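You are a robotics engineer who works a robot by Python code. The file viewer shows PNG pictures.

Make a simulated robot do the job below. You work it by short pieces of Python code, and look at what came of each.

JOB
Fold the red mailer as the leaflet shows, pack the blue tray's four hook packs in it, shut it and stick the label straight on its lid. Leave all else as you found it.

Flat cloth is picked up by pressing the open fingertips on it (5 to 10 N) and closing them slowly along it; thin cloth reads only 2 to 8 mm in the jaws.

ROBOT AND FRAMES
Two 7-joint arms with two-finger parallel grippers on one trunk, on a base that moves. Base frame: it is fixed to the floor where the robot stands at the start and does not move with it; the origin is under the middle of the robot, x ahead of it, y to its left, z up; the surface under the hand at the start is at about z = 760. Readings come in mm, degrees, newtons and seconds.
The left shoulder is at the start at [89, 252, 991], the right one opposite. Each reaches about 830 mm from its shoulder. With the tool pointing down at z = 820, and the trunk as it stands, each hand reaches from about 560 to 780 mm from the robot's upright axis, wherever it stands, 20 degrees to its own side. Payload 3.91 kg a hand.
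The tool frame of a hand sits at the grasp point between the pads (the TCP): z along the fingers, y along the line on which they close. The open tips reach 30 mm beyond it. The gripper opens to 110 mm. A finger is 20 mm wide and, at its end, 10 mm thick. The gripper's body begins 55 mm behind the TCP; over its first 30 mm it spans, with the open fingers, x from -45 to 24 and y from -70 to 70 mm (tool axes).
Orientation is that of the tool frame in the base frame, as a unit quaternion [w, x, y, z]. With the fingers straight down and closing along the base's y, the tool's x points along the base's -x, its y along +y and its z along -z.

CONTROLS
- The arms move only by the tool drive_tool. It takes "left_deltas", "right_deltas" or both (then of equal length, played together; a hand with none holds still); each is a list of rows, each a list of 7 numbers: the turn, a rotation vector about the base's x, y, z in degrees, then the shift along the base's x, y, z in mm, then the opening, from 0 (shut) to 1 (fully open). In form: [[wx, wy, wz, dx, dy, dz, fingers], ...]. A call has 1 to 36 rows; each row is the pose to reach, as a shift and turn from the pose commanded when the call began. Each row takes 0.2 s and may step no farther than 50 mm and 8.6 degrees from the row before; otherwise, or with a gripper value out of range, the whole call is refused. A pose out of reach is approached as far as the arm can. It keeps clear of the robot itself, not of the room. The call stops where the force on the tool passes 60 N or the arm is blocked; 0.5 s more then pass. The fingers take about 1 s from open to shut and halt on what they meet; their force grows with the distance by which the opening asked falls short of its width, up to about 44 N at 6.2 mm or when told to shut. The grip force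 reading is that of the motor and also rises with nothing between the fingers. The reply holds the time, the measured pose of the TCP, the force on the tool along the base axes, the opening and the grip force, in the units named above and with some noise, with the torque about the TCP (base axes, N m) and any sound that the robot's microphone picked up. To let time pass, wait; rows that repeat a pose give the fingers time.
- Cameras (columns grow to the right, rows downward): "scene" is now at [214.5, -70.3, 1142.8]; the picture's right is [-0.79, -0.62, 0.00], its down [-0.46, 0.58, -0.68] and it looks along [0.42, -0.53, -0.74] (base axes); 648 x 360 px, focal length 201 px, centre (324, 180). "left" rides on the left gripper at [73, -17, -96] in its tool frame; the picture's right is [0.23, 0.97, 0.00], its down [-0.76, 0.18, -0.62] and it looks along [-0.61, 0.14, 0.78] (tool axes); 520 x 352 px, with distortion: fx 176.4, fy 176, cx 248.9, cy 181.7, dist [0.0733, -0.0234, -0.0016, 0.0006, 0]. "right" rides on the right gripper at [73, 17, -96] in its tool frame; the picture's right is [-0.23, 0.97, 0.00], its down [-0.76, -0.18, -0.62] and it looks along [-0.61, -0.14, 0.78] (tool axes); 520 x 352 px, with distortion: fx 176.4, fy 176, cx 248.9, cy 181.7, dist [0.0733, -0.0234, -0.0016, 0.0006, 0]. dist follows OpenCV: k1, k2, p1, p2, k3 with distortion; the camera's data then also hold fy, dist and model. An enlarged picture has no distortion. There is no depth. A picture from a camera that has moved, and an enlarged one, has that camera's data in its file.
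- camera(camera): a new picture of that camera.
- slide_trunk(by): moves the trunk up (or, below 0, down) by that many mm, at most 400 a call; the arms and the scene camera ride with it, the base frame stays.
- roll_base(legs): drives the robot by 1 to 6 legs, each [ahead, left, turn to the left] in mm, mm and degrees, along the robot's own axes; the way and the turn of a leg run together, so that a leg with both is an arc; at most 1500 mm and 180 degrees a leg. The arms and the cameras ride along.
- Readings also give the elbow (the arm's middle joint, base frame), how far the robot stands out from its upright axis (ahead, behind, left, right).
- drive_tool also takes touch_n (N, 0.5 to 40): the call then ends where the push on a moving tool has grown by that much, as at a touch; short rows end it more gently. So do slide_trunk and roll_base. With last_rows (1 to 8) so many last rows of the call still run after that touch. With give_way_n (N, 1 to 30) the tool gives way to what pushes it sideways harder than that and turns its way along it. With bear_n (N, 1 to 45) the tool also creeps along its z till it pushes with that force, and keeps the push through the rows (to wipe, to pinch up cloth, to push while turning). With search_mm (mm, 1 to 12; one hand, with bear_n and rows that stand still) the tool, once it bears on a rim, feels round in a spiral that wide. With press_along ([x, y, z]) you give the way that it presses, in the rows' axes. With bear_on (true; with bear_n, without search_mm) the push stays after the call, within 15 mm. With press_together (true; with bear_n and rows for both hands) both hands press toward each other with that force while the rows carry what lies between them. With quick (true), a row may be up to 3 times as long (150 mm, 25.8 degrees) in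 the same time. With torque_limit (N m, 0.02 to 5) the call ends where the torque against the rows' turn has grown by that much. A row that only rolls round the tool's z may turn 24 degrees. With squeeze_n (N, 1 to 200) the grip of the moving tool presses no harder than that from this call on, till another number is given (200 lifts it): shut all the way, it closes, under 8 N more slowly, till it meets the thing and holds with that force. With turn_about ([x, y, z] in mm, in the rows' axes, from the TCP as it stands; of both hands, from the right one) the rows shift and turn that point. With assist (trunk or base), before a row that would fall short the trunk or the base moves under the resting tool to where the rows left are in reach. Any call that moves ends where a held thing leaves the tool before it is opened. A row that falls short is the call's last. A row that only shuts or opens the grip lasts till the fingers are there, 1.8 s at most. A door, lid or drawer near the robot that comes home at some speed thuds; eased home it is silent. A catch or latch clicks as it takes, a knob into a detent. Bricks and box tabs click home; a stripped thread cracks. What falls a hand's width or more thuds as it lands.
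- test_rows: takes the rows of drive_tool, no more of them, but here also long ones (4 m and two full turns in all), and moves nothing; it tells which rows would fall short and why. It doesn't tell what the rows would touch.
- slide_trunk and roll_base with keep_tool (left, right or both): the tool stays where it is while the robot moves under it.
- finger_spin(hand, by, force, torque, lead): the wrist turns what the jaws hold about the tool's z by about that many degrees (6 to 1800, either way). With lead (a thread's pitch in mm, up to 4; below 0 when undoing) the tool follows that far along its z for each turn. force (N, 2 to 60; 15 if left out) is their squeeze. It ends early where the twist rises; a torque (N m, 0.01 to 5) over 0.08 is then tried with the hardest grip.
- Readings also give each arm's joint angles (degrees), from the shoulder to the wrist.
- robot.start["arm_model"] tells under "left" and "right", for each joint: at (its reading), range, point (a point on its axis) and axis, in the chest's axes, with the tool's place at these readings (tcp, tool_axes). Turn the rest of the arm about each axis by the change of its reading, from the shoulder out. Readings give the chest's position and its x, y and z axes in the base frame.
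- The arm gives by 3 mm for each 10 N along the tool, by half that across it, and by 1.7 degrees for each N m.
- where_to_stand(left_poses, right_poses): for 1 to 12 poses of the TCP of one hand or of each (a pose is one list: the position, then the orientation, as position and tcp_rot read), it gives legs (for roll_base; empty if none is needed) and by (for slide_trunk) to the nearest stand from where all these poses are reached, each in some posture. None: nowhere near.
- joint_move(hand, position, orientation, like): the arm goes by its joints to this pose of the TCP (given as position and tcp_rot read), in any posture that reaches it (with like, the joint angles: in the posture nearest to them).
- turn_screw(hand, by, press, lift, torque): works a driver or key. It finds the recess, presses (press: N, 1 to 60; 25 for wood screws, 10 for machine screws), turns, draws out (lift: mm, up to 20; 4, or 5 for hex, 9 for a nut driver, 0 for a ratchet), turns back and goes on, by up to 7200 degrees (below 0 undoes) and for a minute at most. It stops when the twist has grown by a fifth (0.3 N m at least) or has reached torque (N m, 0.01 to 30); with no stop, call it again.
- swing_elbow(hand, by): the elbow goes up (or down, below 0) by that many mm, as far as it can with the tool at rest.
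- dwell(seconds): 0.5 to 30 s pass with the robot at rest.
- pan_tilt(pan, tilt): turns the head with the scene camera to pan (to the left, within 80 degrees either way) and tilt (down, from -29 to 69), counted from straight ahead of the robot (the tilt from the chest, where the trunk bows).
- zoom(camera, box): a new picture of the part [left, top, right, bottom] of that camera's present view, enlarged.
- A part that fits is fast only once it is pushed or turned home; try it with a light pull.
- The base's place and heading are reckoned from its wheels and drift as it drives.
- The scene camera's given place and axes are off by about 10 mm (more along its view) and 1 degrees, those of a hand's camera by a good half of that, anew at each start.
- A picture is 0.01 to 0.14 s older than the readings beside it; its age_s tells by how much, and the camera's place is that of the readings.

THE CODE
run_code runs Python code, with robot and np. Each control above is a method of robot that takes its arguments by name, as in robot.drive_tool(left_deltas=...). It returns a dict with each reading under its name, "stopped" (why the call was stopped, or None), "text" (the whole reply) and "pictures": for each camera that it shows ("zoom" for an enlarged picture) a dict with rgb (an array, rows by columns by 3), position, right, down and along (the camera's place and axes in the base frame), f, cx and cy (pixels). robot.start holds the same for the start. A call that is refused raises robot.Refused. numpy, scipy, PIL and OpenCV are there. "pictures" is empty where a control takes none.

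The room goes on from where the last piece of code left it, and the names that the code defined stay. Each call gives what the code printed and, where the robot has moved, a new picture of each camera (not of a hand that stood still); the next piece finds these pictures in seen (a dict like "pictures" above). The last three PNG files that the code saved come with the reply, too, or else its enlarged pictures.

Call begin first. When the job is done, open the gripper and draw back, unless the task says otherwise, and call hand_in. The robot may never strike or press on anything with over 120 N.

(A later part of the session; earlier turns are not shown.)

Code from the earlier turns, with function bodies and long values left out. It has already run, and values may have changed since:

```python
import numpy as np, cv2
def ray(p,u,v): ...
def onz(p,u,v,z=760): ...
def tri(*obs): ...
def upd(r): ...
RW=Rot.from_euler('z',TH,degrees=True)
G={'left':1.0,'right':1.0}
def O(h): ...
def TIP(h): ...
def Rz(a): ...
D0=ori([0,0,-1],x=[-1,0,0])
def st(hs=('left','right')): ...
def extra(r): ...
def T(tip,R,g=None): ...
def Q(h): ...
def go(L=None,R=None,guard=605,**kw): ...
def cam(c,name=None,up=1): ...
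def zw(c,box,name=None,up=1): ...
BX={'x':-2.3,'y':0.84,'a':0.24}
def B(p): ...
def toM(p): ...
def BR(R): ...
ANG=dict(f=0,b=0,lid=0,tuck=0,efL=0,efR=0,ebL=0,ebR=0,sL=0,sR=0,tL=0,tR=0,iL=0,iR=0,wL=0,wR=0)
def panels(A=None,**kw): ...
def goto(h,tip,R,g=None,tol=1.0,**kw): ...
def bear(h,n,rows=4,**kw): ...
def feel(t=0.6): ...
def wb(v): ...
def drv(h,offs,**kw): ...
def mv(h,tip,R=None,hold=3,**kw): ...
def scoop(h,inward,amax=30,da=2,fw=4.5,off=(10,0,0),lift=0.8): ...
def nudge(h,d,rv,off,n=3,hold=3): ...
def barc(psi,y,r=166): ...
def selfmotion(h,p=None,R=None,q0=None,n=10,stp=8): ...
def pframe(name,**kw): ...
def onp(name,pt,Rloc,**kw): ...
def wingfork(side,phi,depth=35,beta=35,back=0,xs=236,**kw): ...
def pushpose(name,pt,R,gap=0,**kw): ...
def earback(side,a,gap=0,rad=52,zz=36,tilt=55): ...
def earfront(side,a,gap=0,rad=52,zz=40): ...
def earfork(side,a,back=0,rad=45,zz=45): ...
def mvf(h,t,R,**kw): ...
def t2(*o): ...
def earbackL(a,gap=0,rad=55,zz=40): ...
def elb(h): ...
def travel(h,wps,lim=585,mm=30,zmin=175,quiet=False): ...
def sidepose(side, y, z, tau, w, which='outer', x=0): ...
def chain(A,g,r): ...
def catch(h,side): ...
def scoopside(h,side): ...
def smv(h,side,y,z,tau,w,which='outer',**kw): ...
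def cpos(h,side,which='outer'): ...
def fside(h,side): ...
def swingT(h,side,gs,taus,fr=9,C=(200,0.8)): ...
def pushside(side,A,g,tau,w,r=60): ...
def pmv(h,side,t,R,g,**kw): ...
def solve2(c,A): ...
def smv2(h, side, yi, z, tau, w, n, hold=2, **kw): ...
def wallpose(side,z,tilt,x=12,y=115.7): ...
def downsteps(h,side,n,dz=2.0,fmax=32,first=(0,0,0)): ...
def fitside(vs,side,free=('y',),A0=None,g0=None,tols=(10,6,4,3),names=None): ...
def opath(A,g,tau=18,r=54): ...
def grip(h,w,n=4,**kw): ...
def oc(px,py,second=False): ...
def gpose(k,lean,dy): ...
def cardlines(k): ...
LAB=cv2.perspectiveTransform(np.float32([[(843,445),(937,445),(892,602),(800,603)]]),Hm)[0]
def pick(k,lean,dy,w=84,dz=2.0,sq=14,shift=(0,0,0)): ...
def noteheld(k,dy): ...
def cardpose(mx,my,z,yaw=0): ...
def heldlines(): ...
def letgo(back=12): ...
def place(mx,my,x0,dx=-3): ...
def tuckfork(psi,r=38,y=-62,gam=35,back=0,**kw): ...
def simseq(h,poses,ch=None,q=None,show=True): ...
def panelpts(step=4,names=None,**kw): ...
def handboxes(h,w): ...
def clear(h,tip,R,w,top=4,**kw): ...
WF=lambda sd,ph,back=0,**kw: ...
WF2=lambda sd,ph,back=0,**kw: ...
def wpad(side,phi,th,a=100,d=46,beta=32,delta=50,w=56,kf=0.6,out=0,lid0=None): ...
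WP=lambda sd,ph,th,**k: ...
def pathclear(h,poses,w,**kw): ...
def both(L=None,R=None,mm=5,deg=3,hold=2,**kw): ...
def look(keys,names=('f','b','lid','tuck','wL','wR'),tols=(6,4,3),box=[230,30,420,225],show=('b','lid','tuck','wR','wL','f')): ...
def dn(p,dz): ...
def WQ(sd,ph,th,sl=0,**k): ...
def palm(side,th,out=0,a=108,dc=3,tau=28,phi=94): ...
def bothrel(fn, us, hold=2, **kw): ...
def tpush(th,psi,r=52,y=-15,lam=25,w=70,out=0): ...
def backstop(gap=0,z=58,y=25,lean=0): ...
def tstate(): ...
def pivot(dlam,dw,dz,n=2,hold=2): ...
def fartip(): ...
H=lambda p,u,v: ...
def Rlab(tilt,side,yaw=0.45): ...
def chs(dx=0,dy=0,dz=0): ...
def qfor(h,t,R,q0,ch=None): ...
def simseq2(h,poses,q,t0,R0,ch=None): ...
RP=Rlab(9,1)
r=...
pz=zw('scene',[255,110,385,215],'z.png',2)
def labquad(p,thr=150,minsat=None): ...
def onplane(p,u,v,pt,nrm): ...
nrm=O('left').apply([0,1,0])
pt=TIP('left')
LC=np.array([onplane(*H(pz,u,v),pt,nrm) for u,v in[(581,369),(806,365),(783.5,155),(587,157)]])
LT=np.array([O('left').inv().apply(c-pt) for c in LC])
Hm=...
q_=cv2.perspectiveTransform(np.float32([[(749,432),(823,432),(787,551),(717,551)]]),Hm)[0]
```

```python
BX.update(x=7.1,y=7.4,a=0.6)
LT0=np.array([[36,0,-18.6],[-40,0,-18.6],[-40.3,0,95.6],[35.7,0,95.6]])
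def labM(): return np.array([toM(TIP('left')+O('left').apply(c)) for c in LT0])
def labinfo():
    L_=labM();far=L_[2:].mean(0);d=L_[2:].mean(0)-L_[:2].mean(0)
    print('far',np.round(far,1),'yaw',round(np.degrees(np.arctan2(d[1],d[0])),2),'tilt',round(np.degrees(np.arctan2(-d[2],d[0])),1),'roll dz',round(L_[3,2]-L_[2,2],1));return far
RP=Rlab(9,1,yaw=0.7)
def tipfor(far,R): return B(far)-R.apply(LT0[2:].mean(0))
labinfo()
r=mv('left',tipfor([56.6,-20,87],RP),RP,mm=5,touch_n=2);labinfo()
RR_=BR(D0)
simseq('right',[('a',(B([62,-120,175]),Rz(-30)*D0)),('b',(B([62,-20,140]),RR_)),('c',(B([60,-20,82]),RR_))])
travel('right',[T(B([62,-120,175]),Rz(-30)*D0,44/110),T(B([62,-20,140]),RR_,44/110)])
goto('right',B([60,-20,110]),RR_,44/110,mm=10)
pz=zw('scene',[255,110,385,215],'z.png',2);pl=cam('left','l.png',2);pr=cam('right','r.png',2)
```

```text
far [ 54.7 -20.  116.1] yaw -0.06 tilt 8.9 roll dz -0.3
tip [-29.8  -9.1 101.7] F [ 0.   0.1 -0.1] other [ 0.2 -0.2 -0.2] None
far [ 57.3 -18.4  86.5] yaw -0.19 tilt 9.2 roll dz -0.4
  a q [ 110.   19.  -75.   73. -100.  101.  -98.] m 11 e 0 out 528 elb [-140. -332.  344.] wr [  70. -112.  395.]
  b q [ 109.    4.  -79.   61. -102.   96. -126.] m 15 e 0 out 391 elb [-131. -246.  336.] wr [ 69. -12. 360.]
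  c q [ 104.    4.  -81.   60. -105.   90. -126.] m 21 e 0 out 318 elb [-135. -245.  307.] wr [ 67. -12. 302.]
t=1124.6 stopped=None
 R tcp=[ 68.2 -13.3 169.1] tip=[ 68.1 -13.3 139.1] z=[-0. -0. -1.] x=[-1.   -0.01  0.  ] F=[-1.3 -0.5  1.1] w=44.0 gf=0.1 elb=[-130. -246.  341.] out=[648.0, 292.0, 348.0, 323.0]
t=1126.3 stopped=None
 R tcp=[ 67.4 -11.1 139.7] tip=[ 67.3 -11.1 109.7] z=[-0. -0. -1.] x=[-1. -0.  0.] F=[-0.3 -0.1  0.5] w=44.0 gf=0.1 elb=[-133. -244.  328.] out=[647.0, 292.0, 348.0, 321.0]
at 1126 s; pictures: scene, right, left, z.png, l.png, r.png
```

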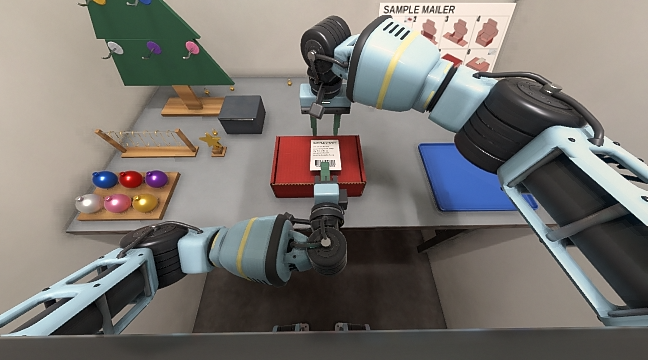

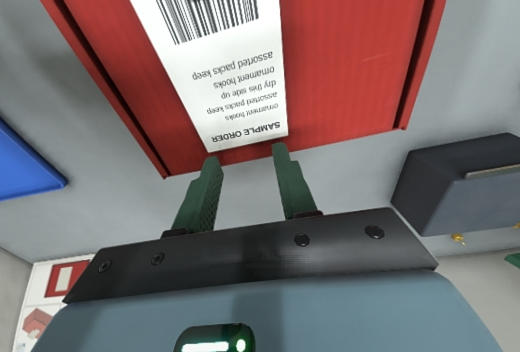

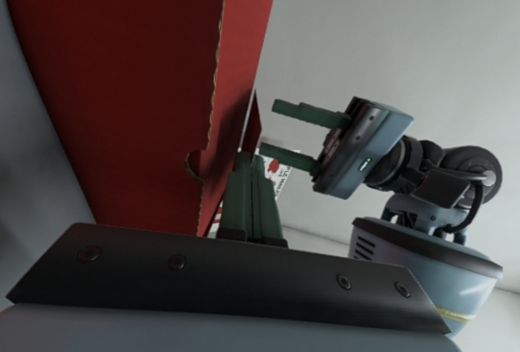

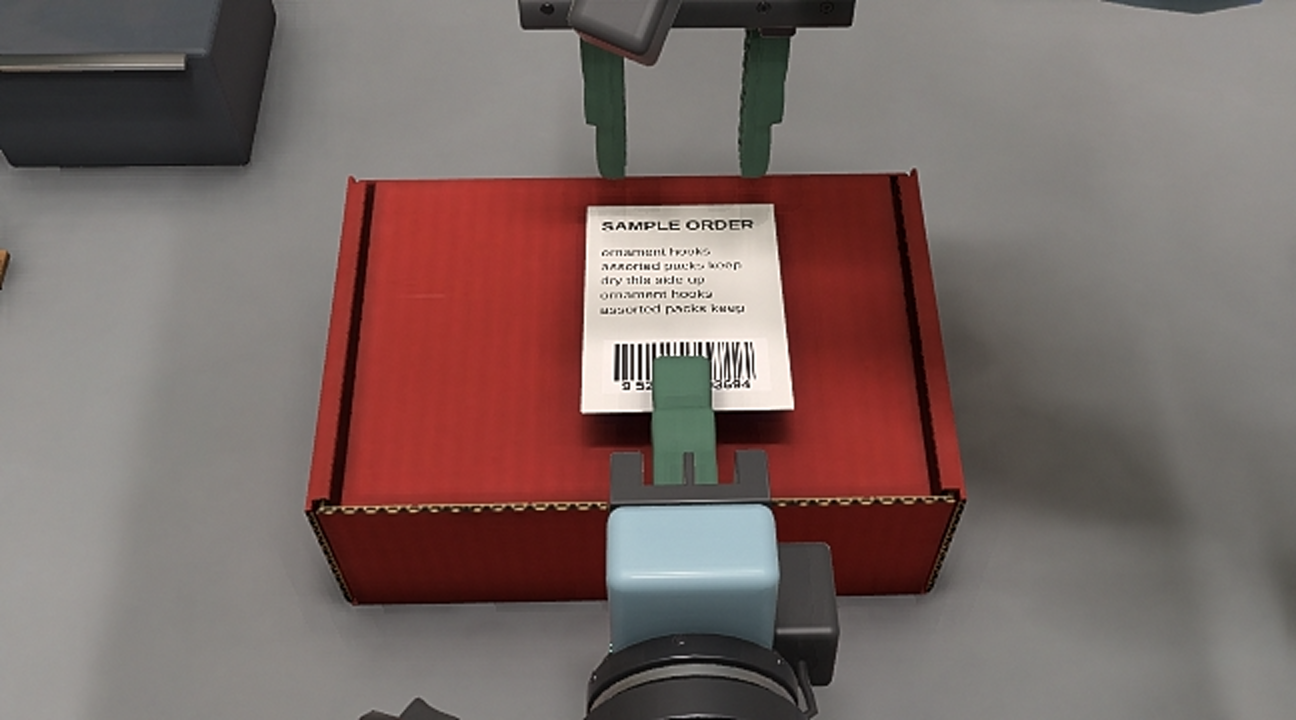

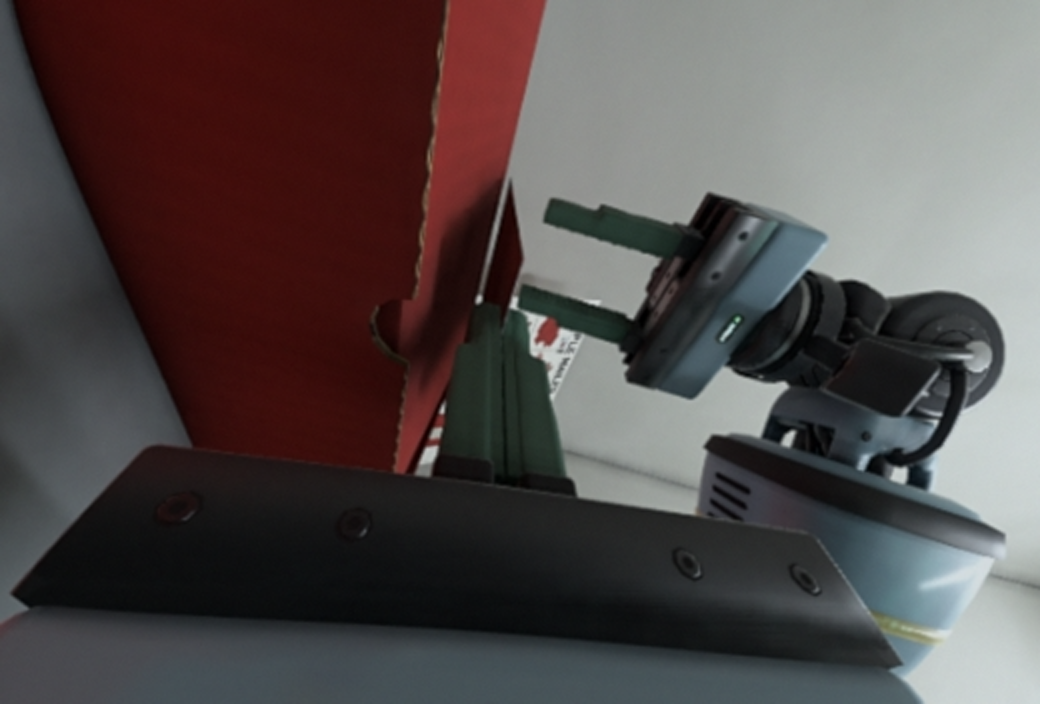

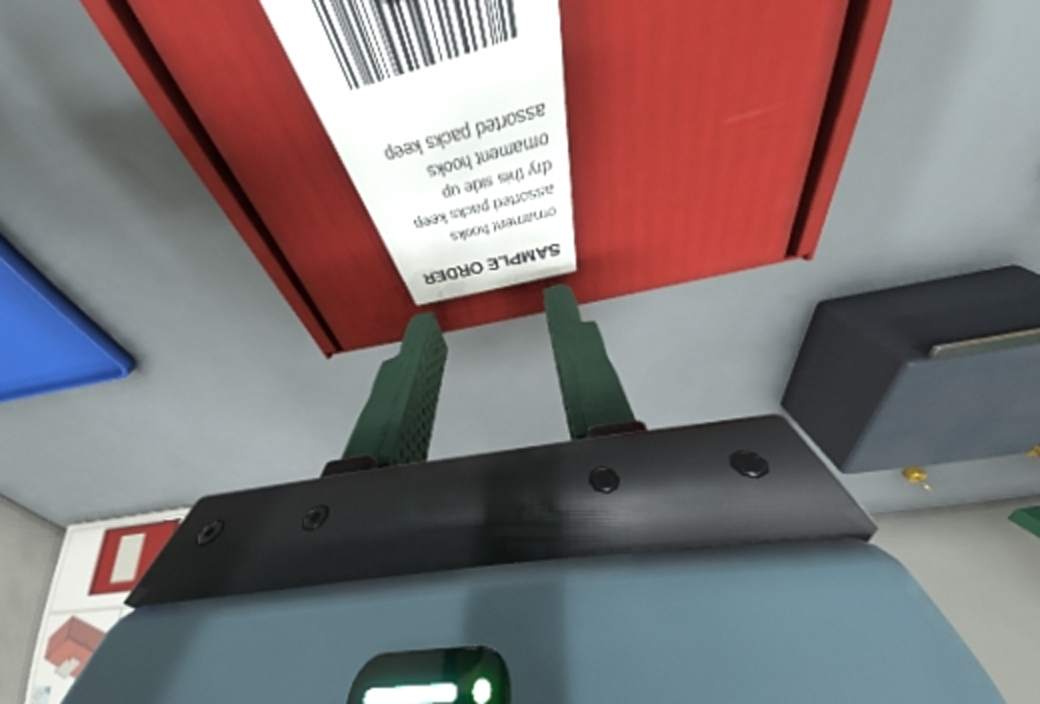

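```python
for nm,o in dict(FL=[(pz,587,207),(pr,576,271),(pl,511,178)],FR=[(pz,774,204),(pr,416,304)],BL=[(pz,349.5,177),(pr,811,260)],BR=[(pz,917,171),(pr,328,357)]).items():
    a,e=tri(*[H(*x) for x in o]);print(nm,toM(a),np.round(e,1))
nrm=O('left').apply([0,1,0]);pt=TIP('left')
print('label edges by right cam',[toM(onplane(*H(pr,u,v),pt,nrm)) for u,v in[(576,271),(557,0),(416,304),(260,0)]])
print('label by scene',[toM(onplane(*H(pz,u,v),pt,nrm)) for u,v in[(587,207),(581.5,413),(774,204),(794,409)]])
print('box edges by right cam',[toM(onz(*H(pr,u,v),82.5)) for u,v in[(811,260),(891,0),(328,357),(81,0)]])
labinfo();
```

```text
FL [56.7 19.  85.5] [0.6 0.4 0.3]
FR [ 56.3 -56.7  85.5] [0.2 0.2]
BL [ 80.9 119.8  78.4] [0.1 0.1]
BR [  80.7 -119.4   77.4] [0.4 0.4]
label edges by right cam [array([56.6, 18.7, 86.6]), array([-25.3,  18.6,  99.9]), array([ 55.3, -55.8,  87.2]), array([-42.2, -55.5, 102.9])]
label by scene [array([55. , 19.5, 86.9]), array([-57.3,  19.4, 105. ]), array([ 55. , -56.7,  87.2]), array([-57.2, -55.8, 105.4])]
box edges by right cam [array([ 78.3, 116.6,  82.5]), array([ -3.5, 116.3,  82.5]), array([  77.2, -115.1,   82.5]), array([ -59.5, -116.1,   82.5])]
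far [ 57.4 -18.5  86.7] yaw -0.19 tilt 9.2 roll dz -0.4
at 1126 s; pictures: none, as the robot has not moved
```

```python
def lstep(off,n=4):
    r=upd(robot.drive_tool(left_deltas=[[0,0,0]+wb(np.array(off)*k)+[G['left']] for k in [0.5]+[1]*n]));extra(r)
    f_=RW.inv().apply(r.get('left_mean force',r['left_force']));tq=RW.inv().apply(r['left_wrist_torque'])
    print('F',f_,'T',np.round(tq*100),r['stopped'],end=' ');labinfo();return f_,tq
f_,tq=lstep([-0.3,-1.3,-3])
for i in range(5):
    if tq[1]<-0.07 or f_[2]>0.7: break
    f_,tq=lstep([0,0,-1.2])
pl=zw('left',[175,70,315,200],'l.png',2);pr=cam('right','r.png',2)
```

```text
F [ 0.1 -0.1  0. ] T [0. 0. 3.] None far [ 55.4 -20.6  83.7] yaw -0.19 tilt 9.2 roll dz -0.4
F [-0.2 -0.1 -0.1] T [ 2.  4. -1.] None far [ 56.9 -20.2  83.3] yaw -0.19 tilt 9.2 roll dz -0.4
F [0.  0.2 0.3] T [ 0. -3.  3.] None far [ 56.9 -21.1  82.4] yaw -0.19 tilt 9.2 roll dz -0.4
F [0.2 0.  0.7] T [ 2. -8.  0.] None far [ 57.6 -21.4  81.8] yaw -0.18 tilt 9.1 roll dz -0.2
at 1131 s; pictures: scene, left, l.png, r.png
```

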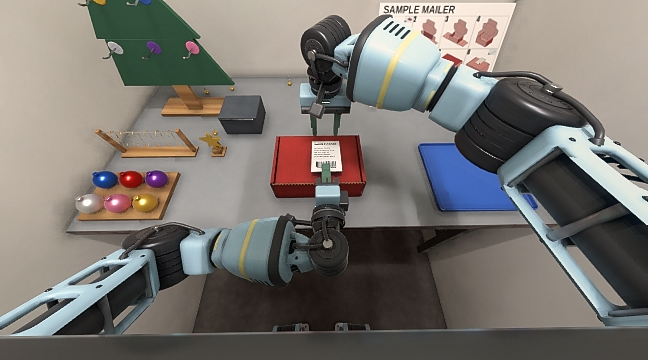

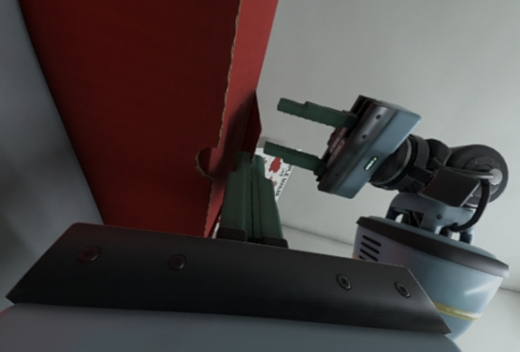

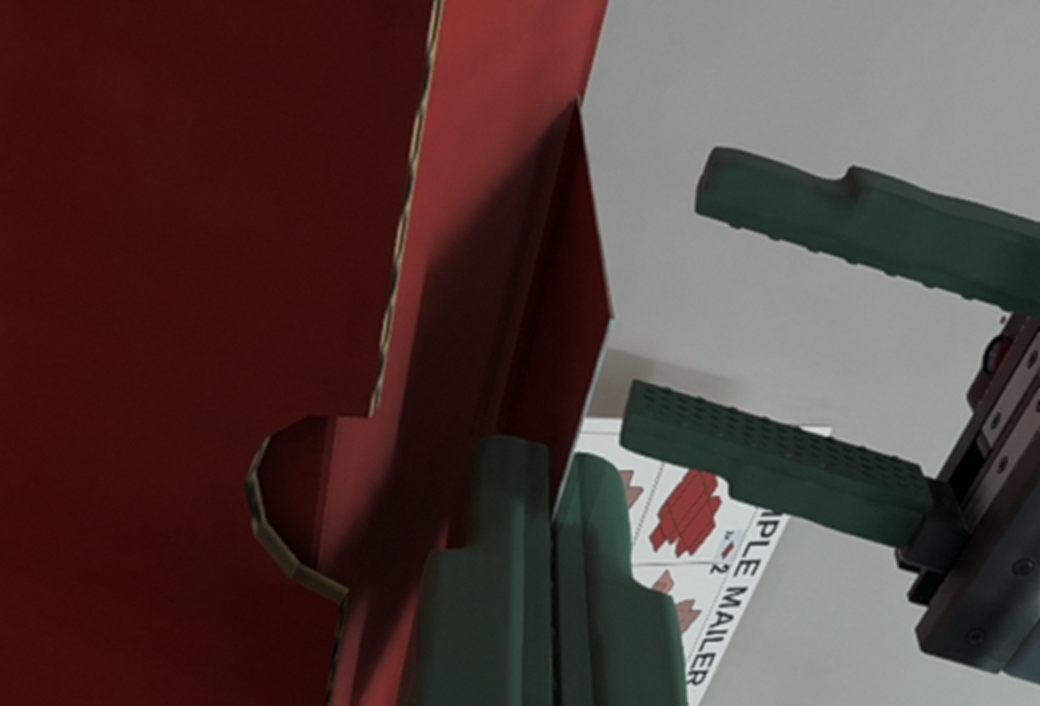

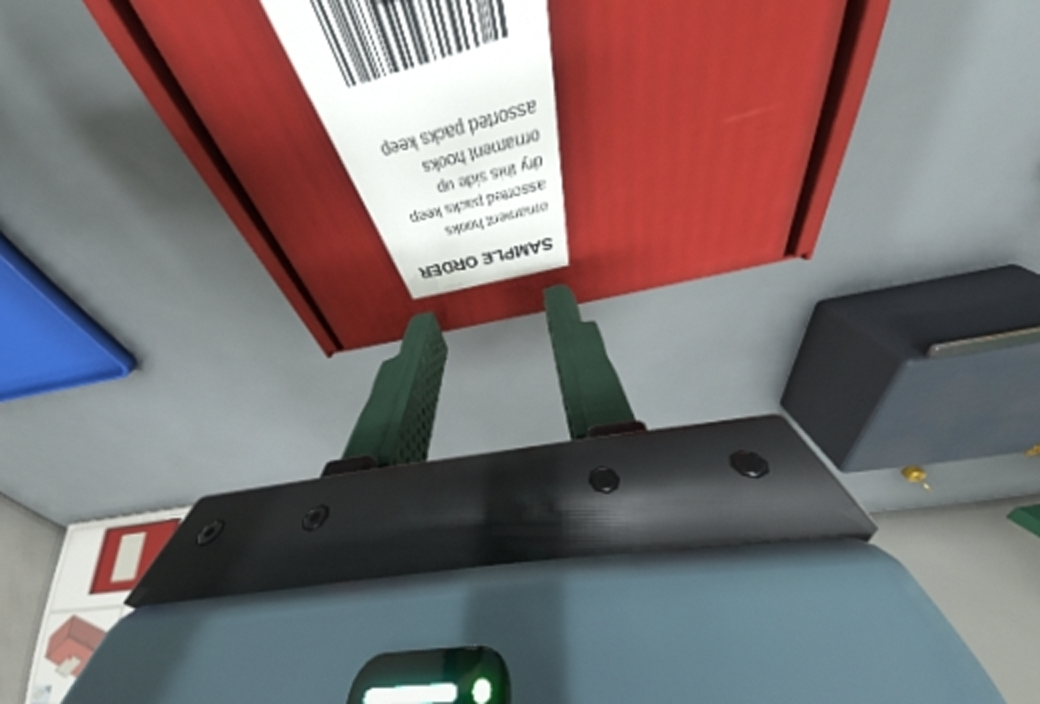

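```python
r=mv('right',B([58.5,-21,88]),RR_,mm=5)
print(toM(TIP('right')))
for i in range(8):
    r=upd(robot.drive_tool(right_deltas=[[0,0,0]+wb([0,0,-1.3*k])+[G['right']] for k in [0.5,1,1,1,1]]));extra(r)
    f_=RW.inv().apply(r.get('right_mean force',r['right_force']));fl=RW.inv().apply(r.get('left_mean force',r['left_force']))
    print(toM(TIP('right')),f_,fl,r['stopped'])
    if f_[2]>1.8 or r['stopped']: break
pl=zw('left',[175,70,315,200],'l.png',2);pr=cam('right','r.png',2);pz=zw('scene',[280,120,370,190],'z.png',2)
```

```text
tip [ 68.7 -13.4  88.4] F [ 0.1  0.1 -0.1] other [ 0.  -0.1  0.3] None
[ 61.4 -21.5  88.4]
[ 59.8 -21.4  89. ] [-0.2 -0.1  0.3] [0.  0.1 0.4] None
[ 58.4 -20.4  85.9] [0.1 0.3 0.2] [ 0.1 -0.   0.7] None
[ 59.  -21.5  85.4] [-0.1 -0.2 -0.2] [-0.1 -0.1  0.7] None
[ 58.2 -20.6  84.3] [-0.   0.3  0.2] [ 0.  -0.   0.7] None
[ 58.2 -20.6  84. ] [0.5 0.1 2.1] [ 0.1 -0.1  0.5] None
at 1138 s; pictures: scene, right, l.png, r.png, z.png
```

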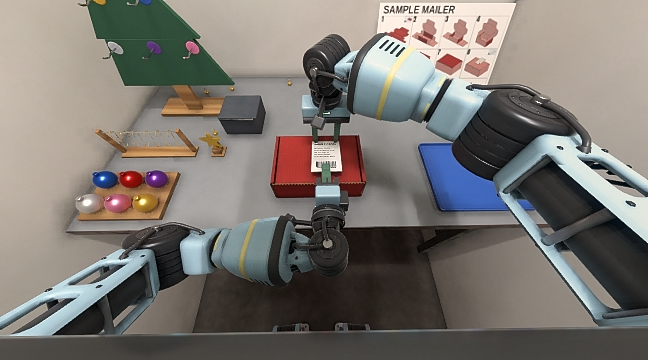

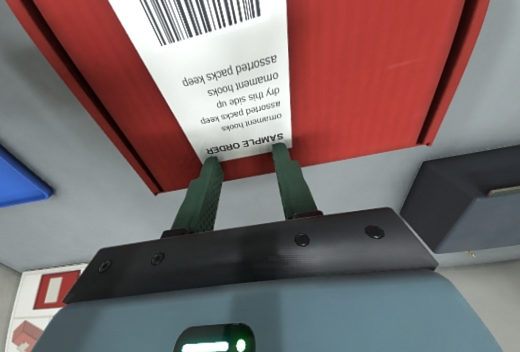

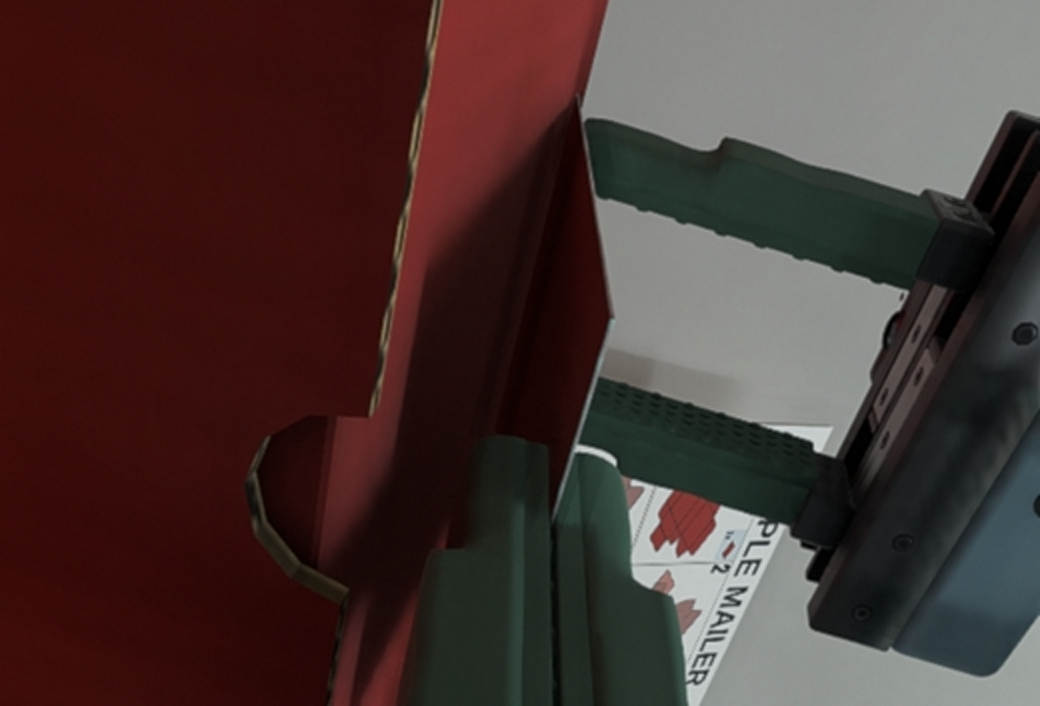

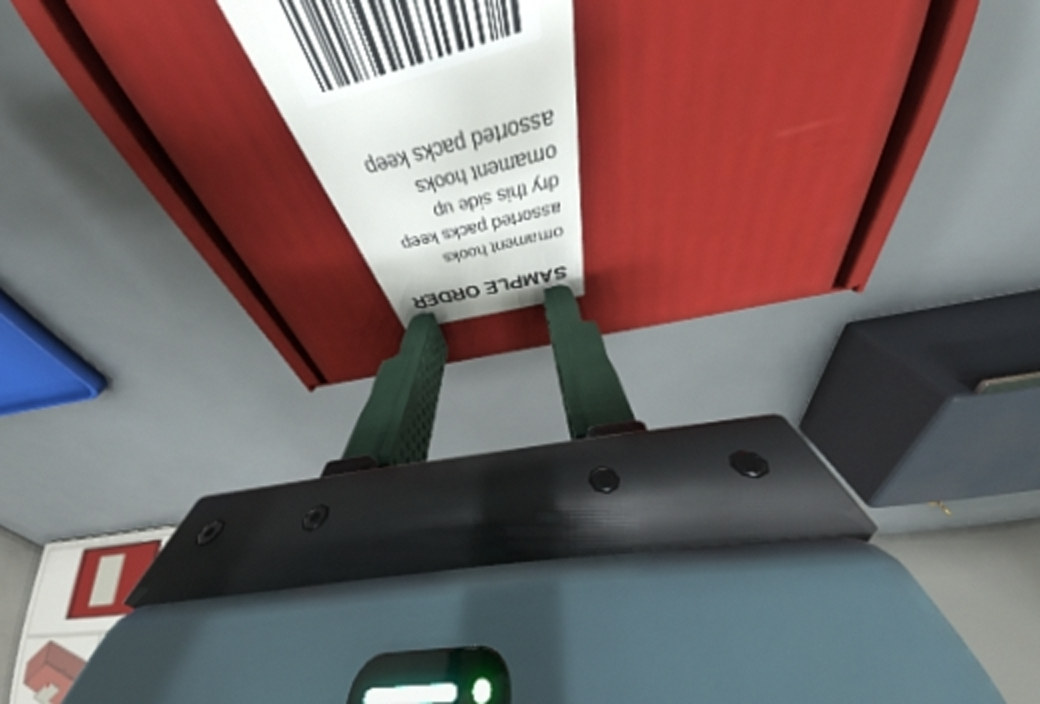

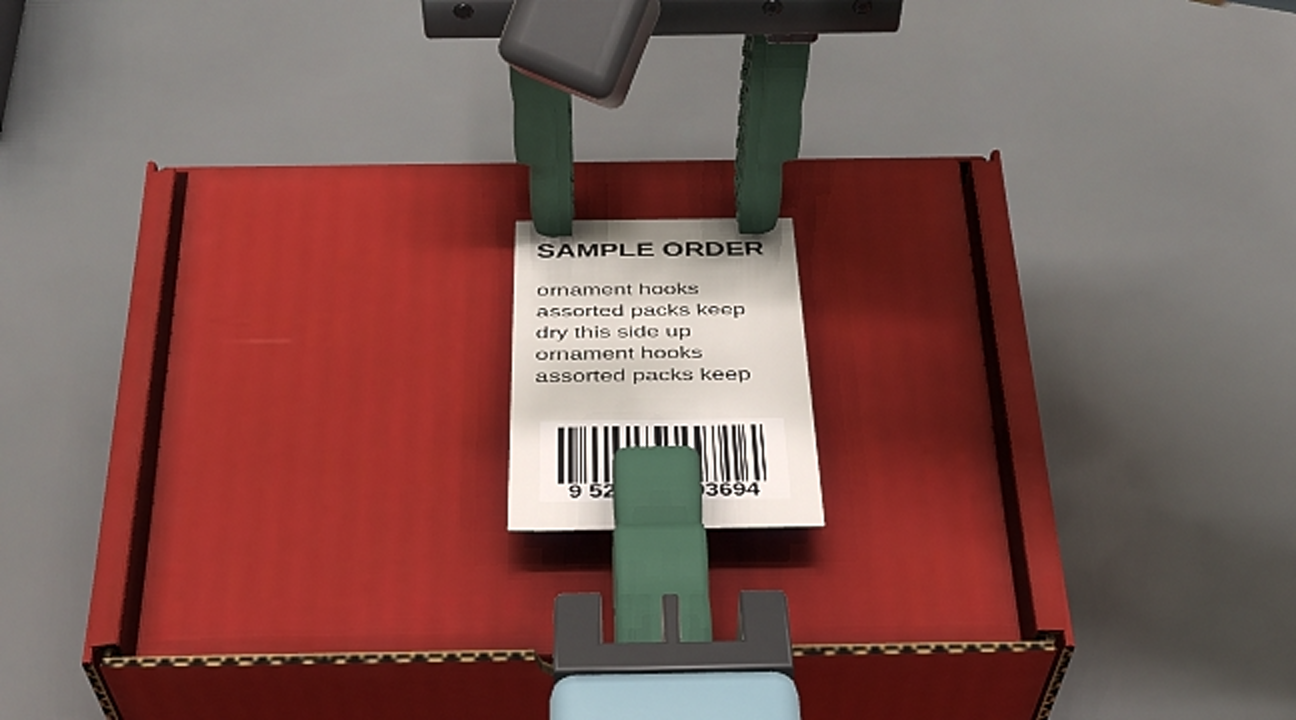

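```python
r=bear('right',3,rows=5,bear_on=True)
zt=O('left').apply([0,0,1]);yt=O('left').apply([0,1,0])
G['left']=6/110
r=upd(robot.drive_tool(left_deltas=[[0,0,0]+wb(yt*k)+[G['left']] for k in[0.7,1.5,2,2,2]]));extra(r);st()
print(r['stopped'])
pl=zw('left',[175,70,315,200],'l.png',2);pz=zw('scene',[280,120,370,190],'z.png',2)
```

```text
t=1139.3 stopped=None
 R tcp=[ 65.6 -12.5 114. ] tip=[ 65.8 -12.4  84. ] z=[ 0.01  0.   -1.  ] x=[-1.   -0.01 -0.01] F=[1.1 0.3 3. ] w=44.0 gf=0.1 elb=[-135. -248.  312.] out=[645.0, 292.0, 345.0, 322.0]
t=1140.7 stopped=None
 L tcp=[-61.6 -12.3 102.8] tip=[-31.9 -12.   98.1] z=[ 0.99  0.01 -0.16] x=[-0.01  1.   -0.  ] F=[ 0.5  0.5 -0.2] w=5.9 gf=0.1 elb=[-246.  296.  123.]
 R tcp=[ 65.5 -12.5 113.9] tip=[ 65.7 -12.5  83.9] z=[ 0.01  0.   -1.  ] x=[-1.   -0.01 -0.01] F=[-0.2  1.   2.1] w=44.0 gf=0.1 elb=[-135. -248.  312.] out=[645.0, 292.0, 345.0, 322.0]
None
at 1141 s; pictures: scene, left, l.png, z.png
```

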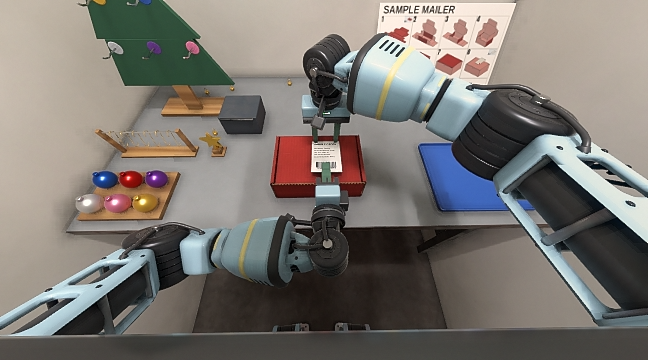

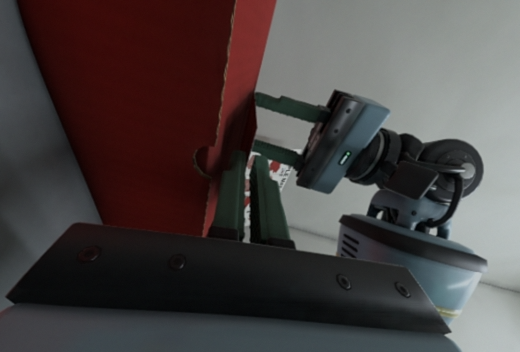

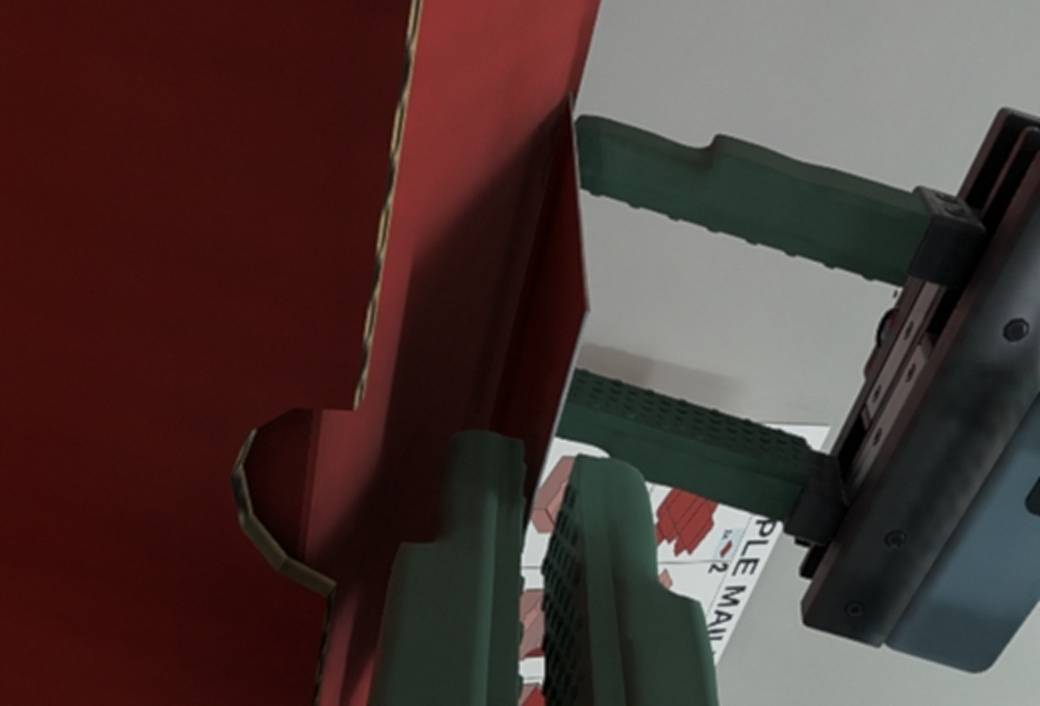

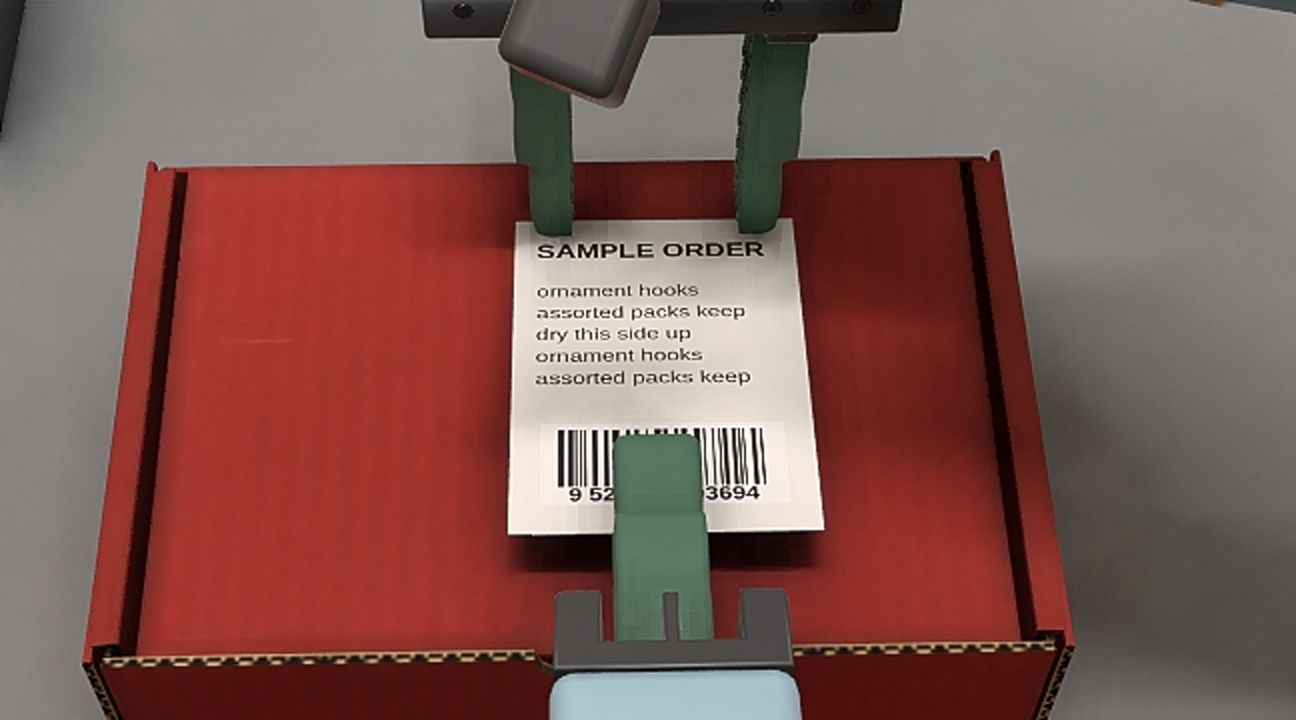

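```python
r=upd(robot.drive_tool(left_deltas=[[0,0,0]+wb(Rz(0.6).apply([-k,0,0.02*k]))+[G['left']] for k in list(np.arange(2,29,2))+[28,28]]));extra(r);st()
print(r['stopped'])
pl=zw('left',[175,70,315,200],'l.png',2);pz=zw('scene',[280,120,370,190],'z.png',2);pr=cam('right','r.png',2)
```

```text
t=1144.0 stopped=None
 L tcp=[-88.2 -10.7 104.6] tip=[-58.6 -10.4  99.9] z=[ 0.99  0.01 -0.16] x=[-0.01  1.   -0.  ] F=[ 0.5  1.  -0.5] w=5.9 gf=0.1 elb=[-253.  294.  120.]
 R tcp=[ 66.5 -14.6 110.2] tip=[ 66.7 -14.5  80.2] z=[ 0.01  0.   -1.  ] x=[-1.   -0.01 -0.01] F=[-0.1  0.2  3.6] w=44.0 gf=0.0 elb=[-134. -249.  315.] out=[645.0, 291.0, 348.0, 322.0]
None
at 1144 s; pictures: scene, left, l.png, z.png, r.png
```

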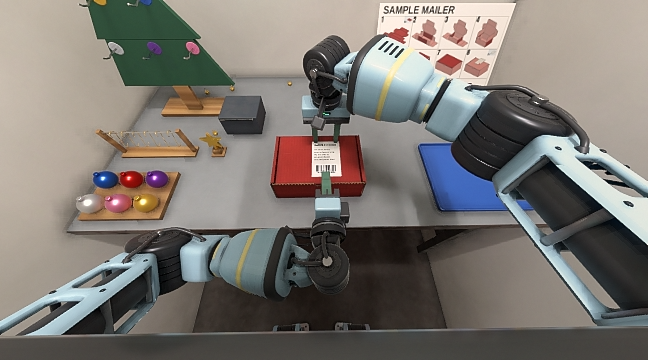

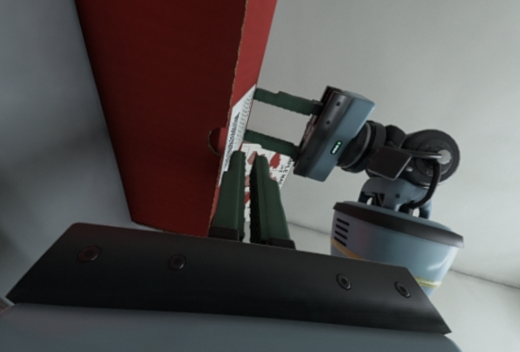

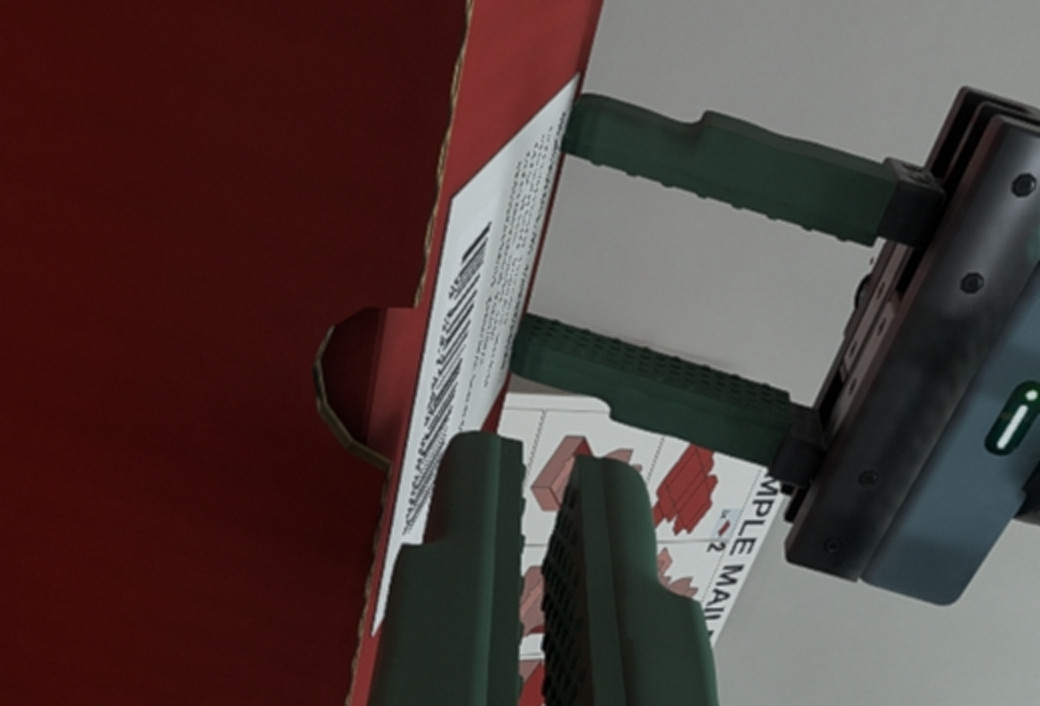

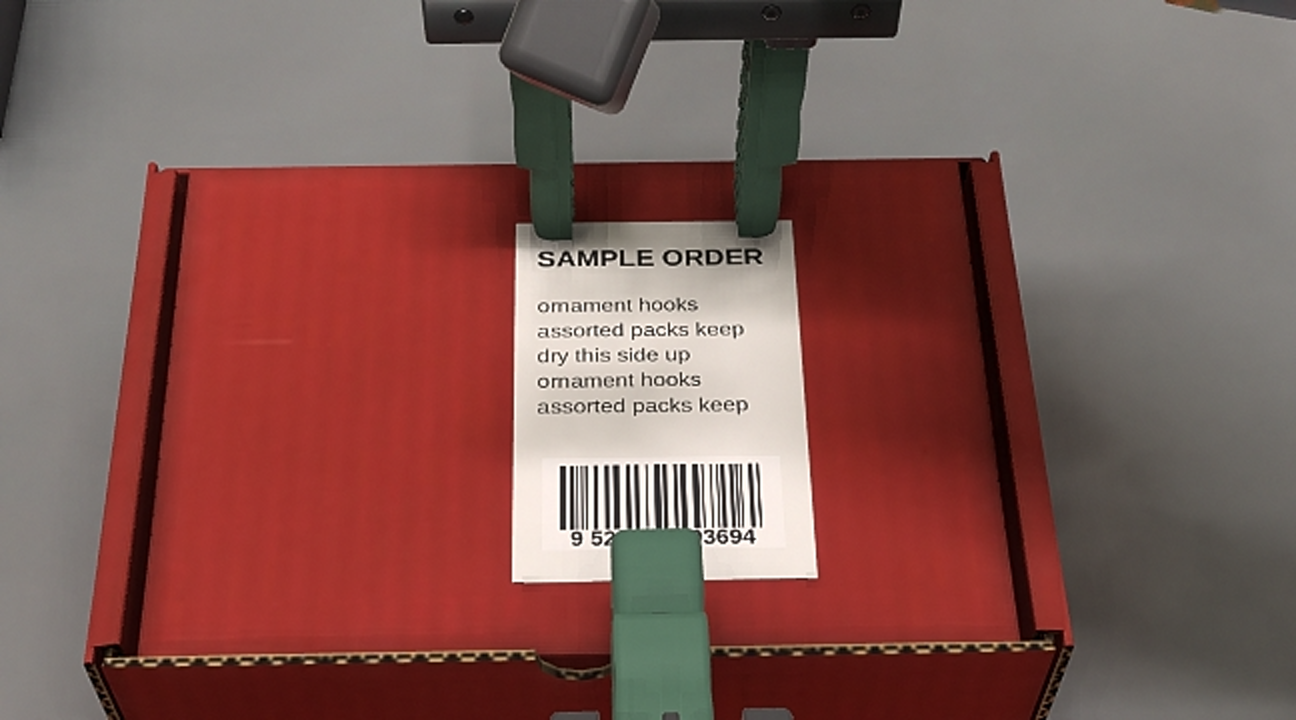

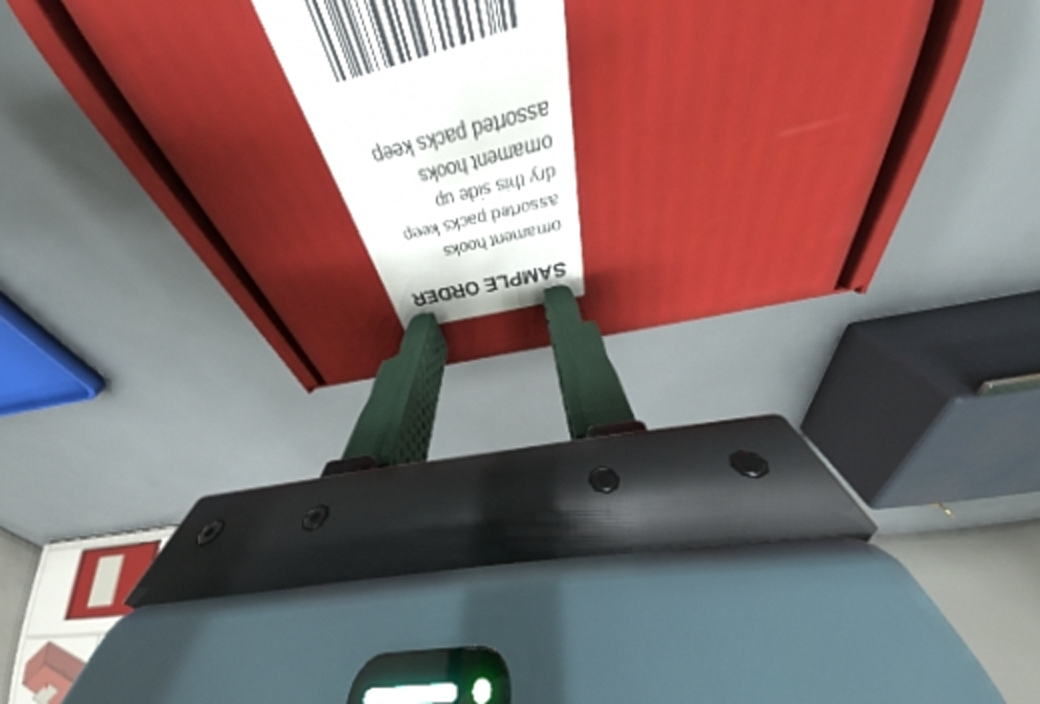

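```python
pn=panels()
ANG.update(lid=90,tuck=90,f=90);pn=panels()
for k in('tuck','wL','lid'): print(k,np.round([toM(x) for x in pn[k]]).tolist())
go(L=[T([-75,-10,115],RP,6/110),T([-80,60,130],RP,30/110)],mm=12,quiet=True);st(('left',));print(Q('left'))
for n_ in(5,8):
    r=bear('right',n_,rows=6);print(toM(TIP('right')),r['text'].split('\n')[-1])
pl=cam('left','l.png',2);pz=zw('scene',[270,120,380,205],'z.png',2)
```

```text
tuck [[-76.0, 102.0, 78.0], [-75.0, 102.0, 25.0], [-75.0, 96.0, 11.0], [-75.0, 82.0, 5.0], [-75.0, -82.0, 5.0], [-75.0, -96.0, 11.0], [-75.0, -102.0, 25.0], [-76.0, -102.0, 78.0], [-76.0, 102.0, 78.0]]
wL [[75.0, 107.0, 80.0], [74.0, 107.0, 69.0], [63.0, 108.0, 49.0], [42.0, 109.0, 30.0], [12.0, 109.0, 10.0], [-44.0, 109.0, 9.0], [-70.0, 107.0, 79.0], [75.0, 107.0, 80.0]]
lid [[78.0, 107.0, 80.0], [-76.0, 107.0, 78.0], [-76.0, -107.0, 78.0], [78.0, -107.0, 80.0], [78.0, 107.0, 80.0]]
t=1146.0 stopped=None
 L tcp=[-110.9   58.1  133.1] tip=[-81.3  58.4 128.3] z=[ 0.99  0.01 -0.16] x=[-0.01  1.    0.  ] F=[-0.4  1.2  0.4] w=30.0 gf=0.1 elb=[-280.  363.  120.] out=[645.0, 292.0, 418.0, 322.0]
[ 62.4  23.6 -87.7 128.3 -45.1 -99.6 -12. ]
t=1147.3 stopped=None
 R tcp=[ 66.5 -14.6 110.1] tip=[ 66.7 -14.5  80.1] z=[ 0.01  0.   -1.  ] x=[-1.   -0.01 -0.01] F=[-0.4 -0.2  4.3] w=44.0 gf=0.0 elb=[-134. -249.  312.] out=[645.0, 292.0, 417.0, 322.0]
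[ 59.4 -22.6  80.1] stops so far: 1
t=1148.7 stopped=None
 R tcp=[ 66.5 -14.6 110.1] tip=[ 66.7 -14.5  80.1] z=[ 0.01  0.   -1.  ] x=[-1.   -0.01 -0.01] F=[ 0.  -0.9  6.4] w=43.9 gf=0.1 elb=[-134. -249.  312.] out=[644.0, 292.0, 417.0, 322.0]
[ 59.4 -22.6  80.1] stops so far: 1
at 1149 s; pictures: scene, left, l.png, z.png
```

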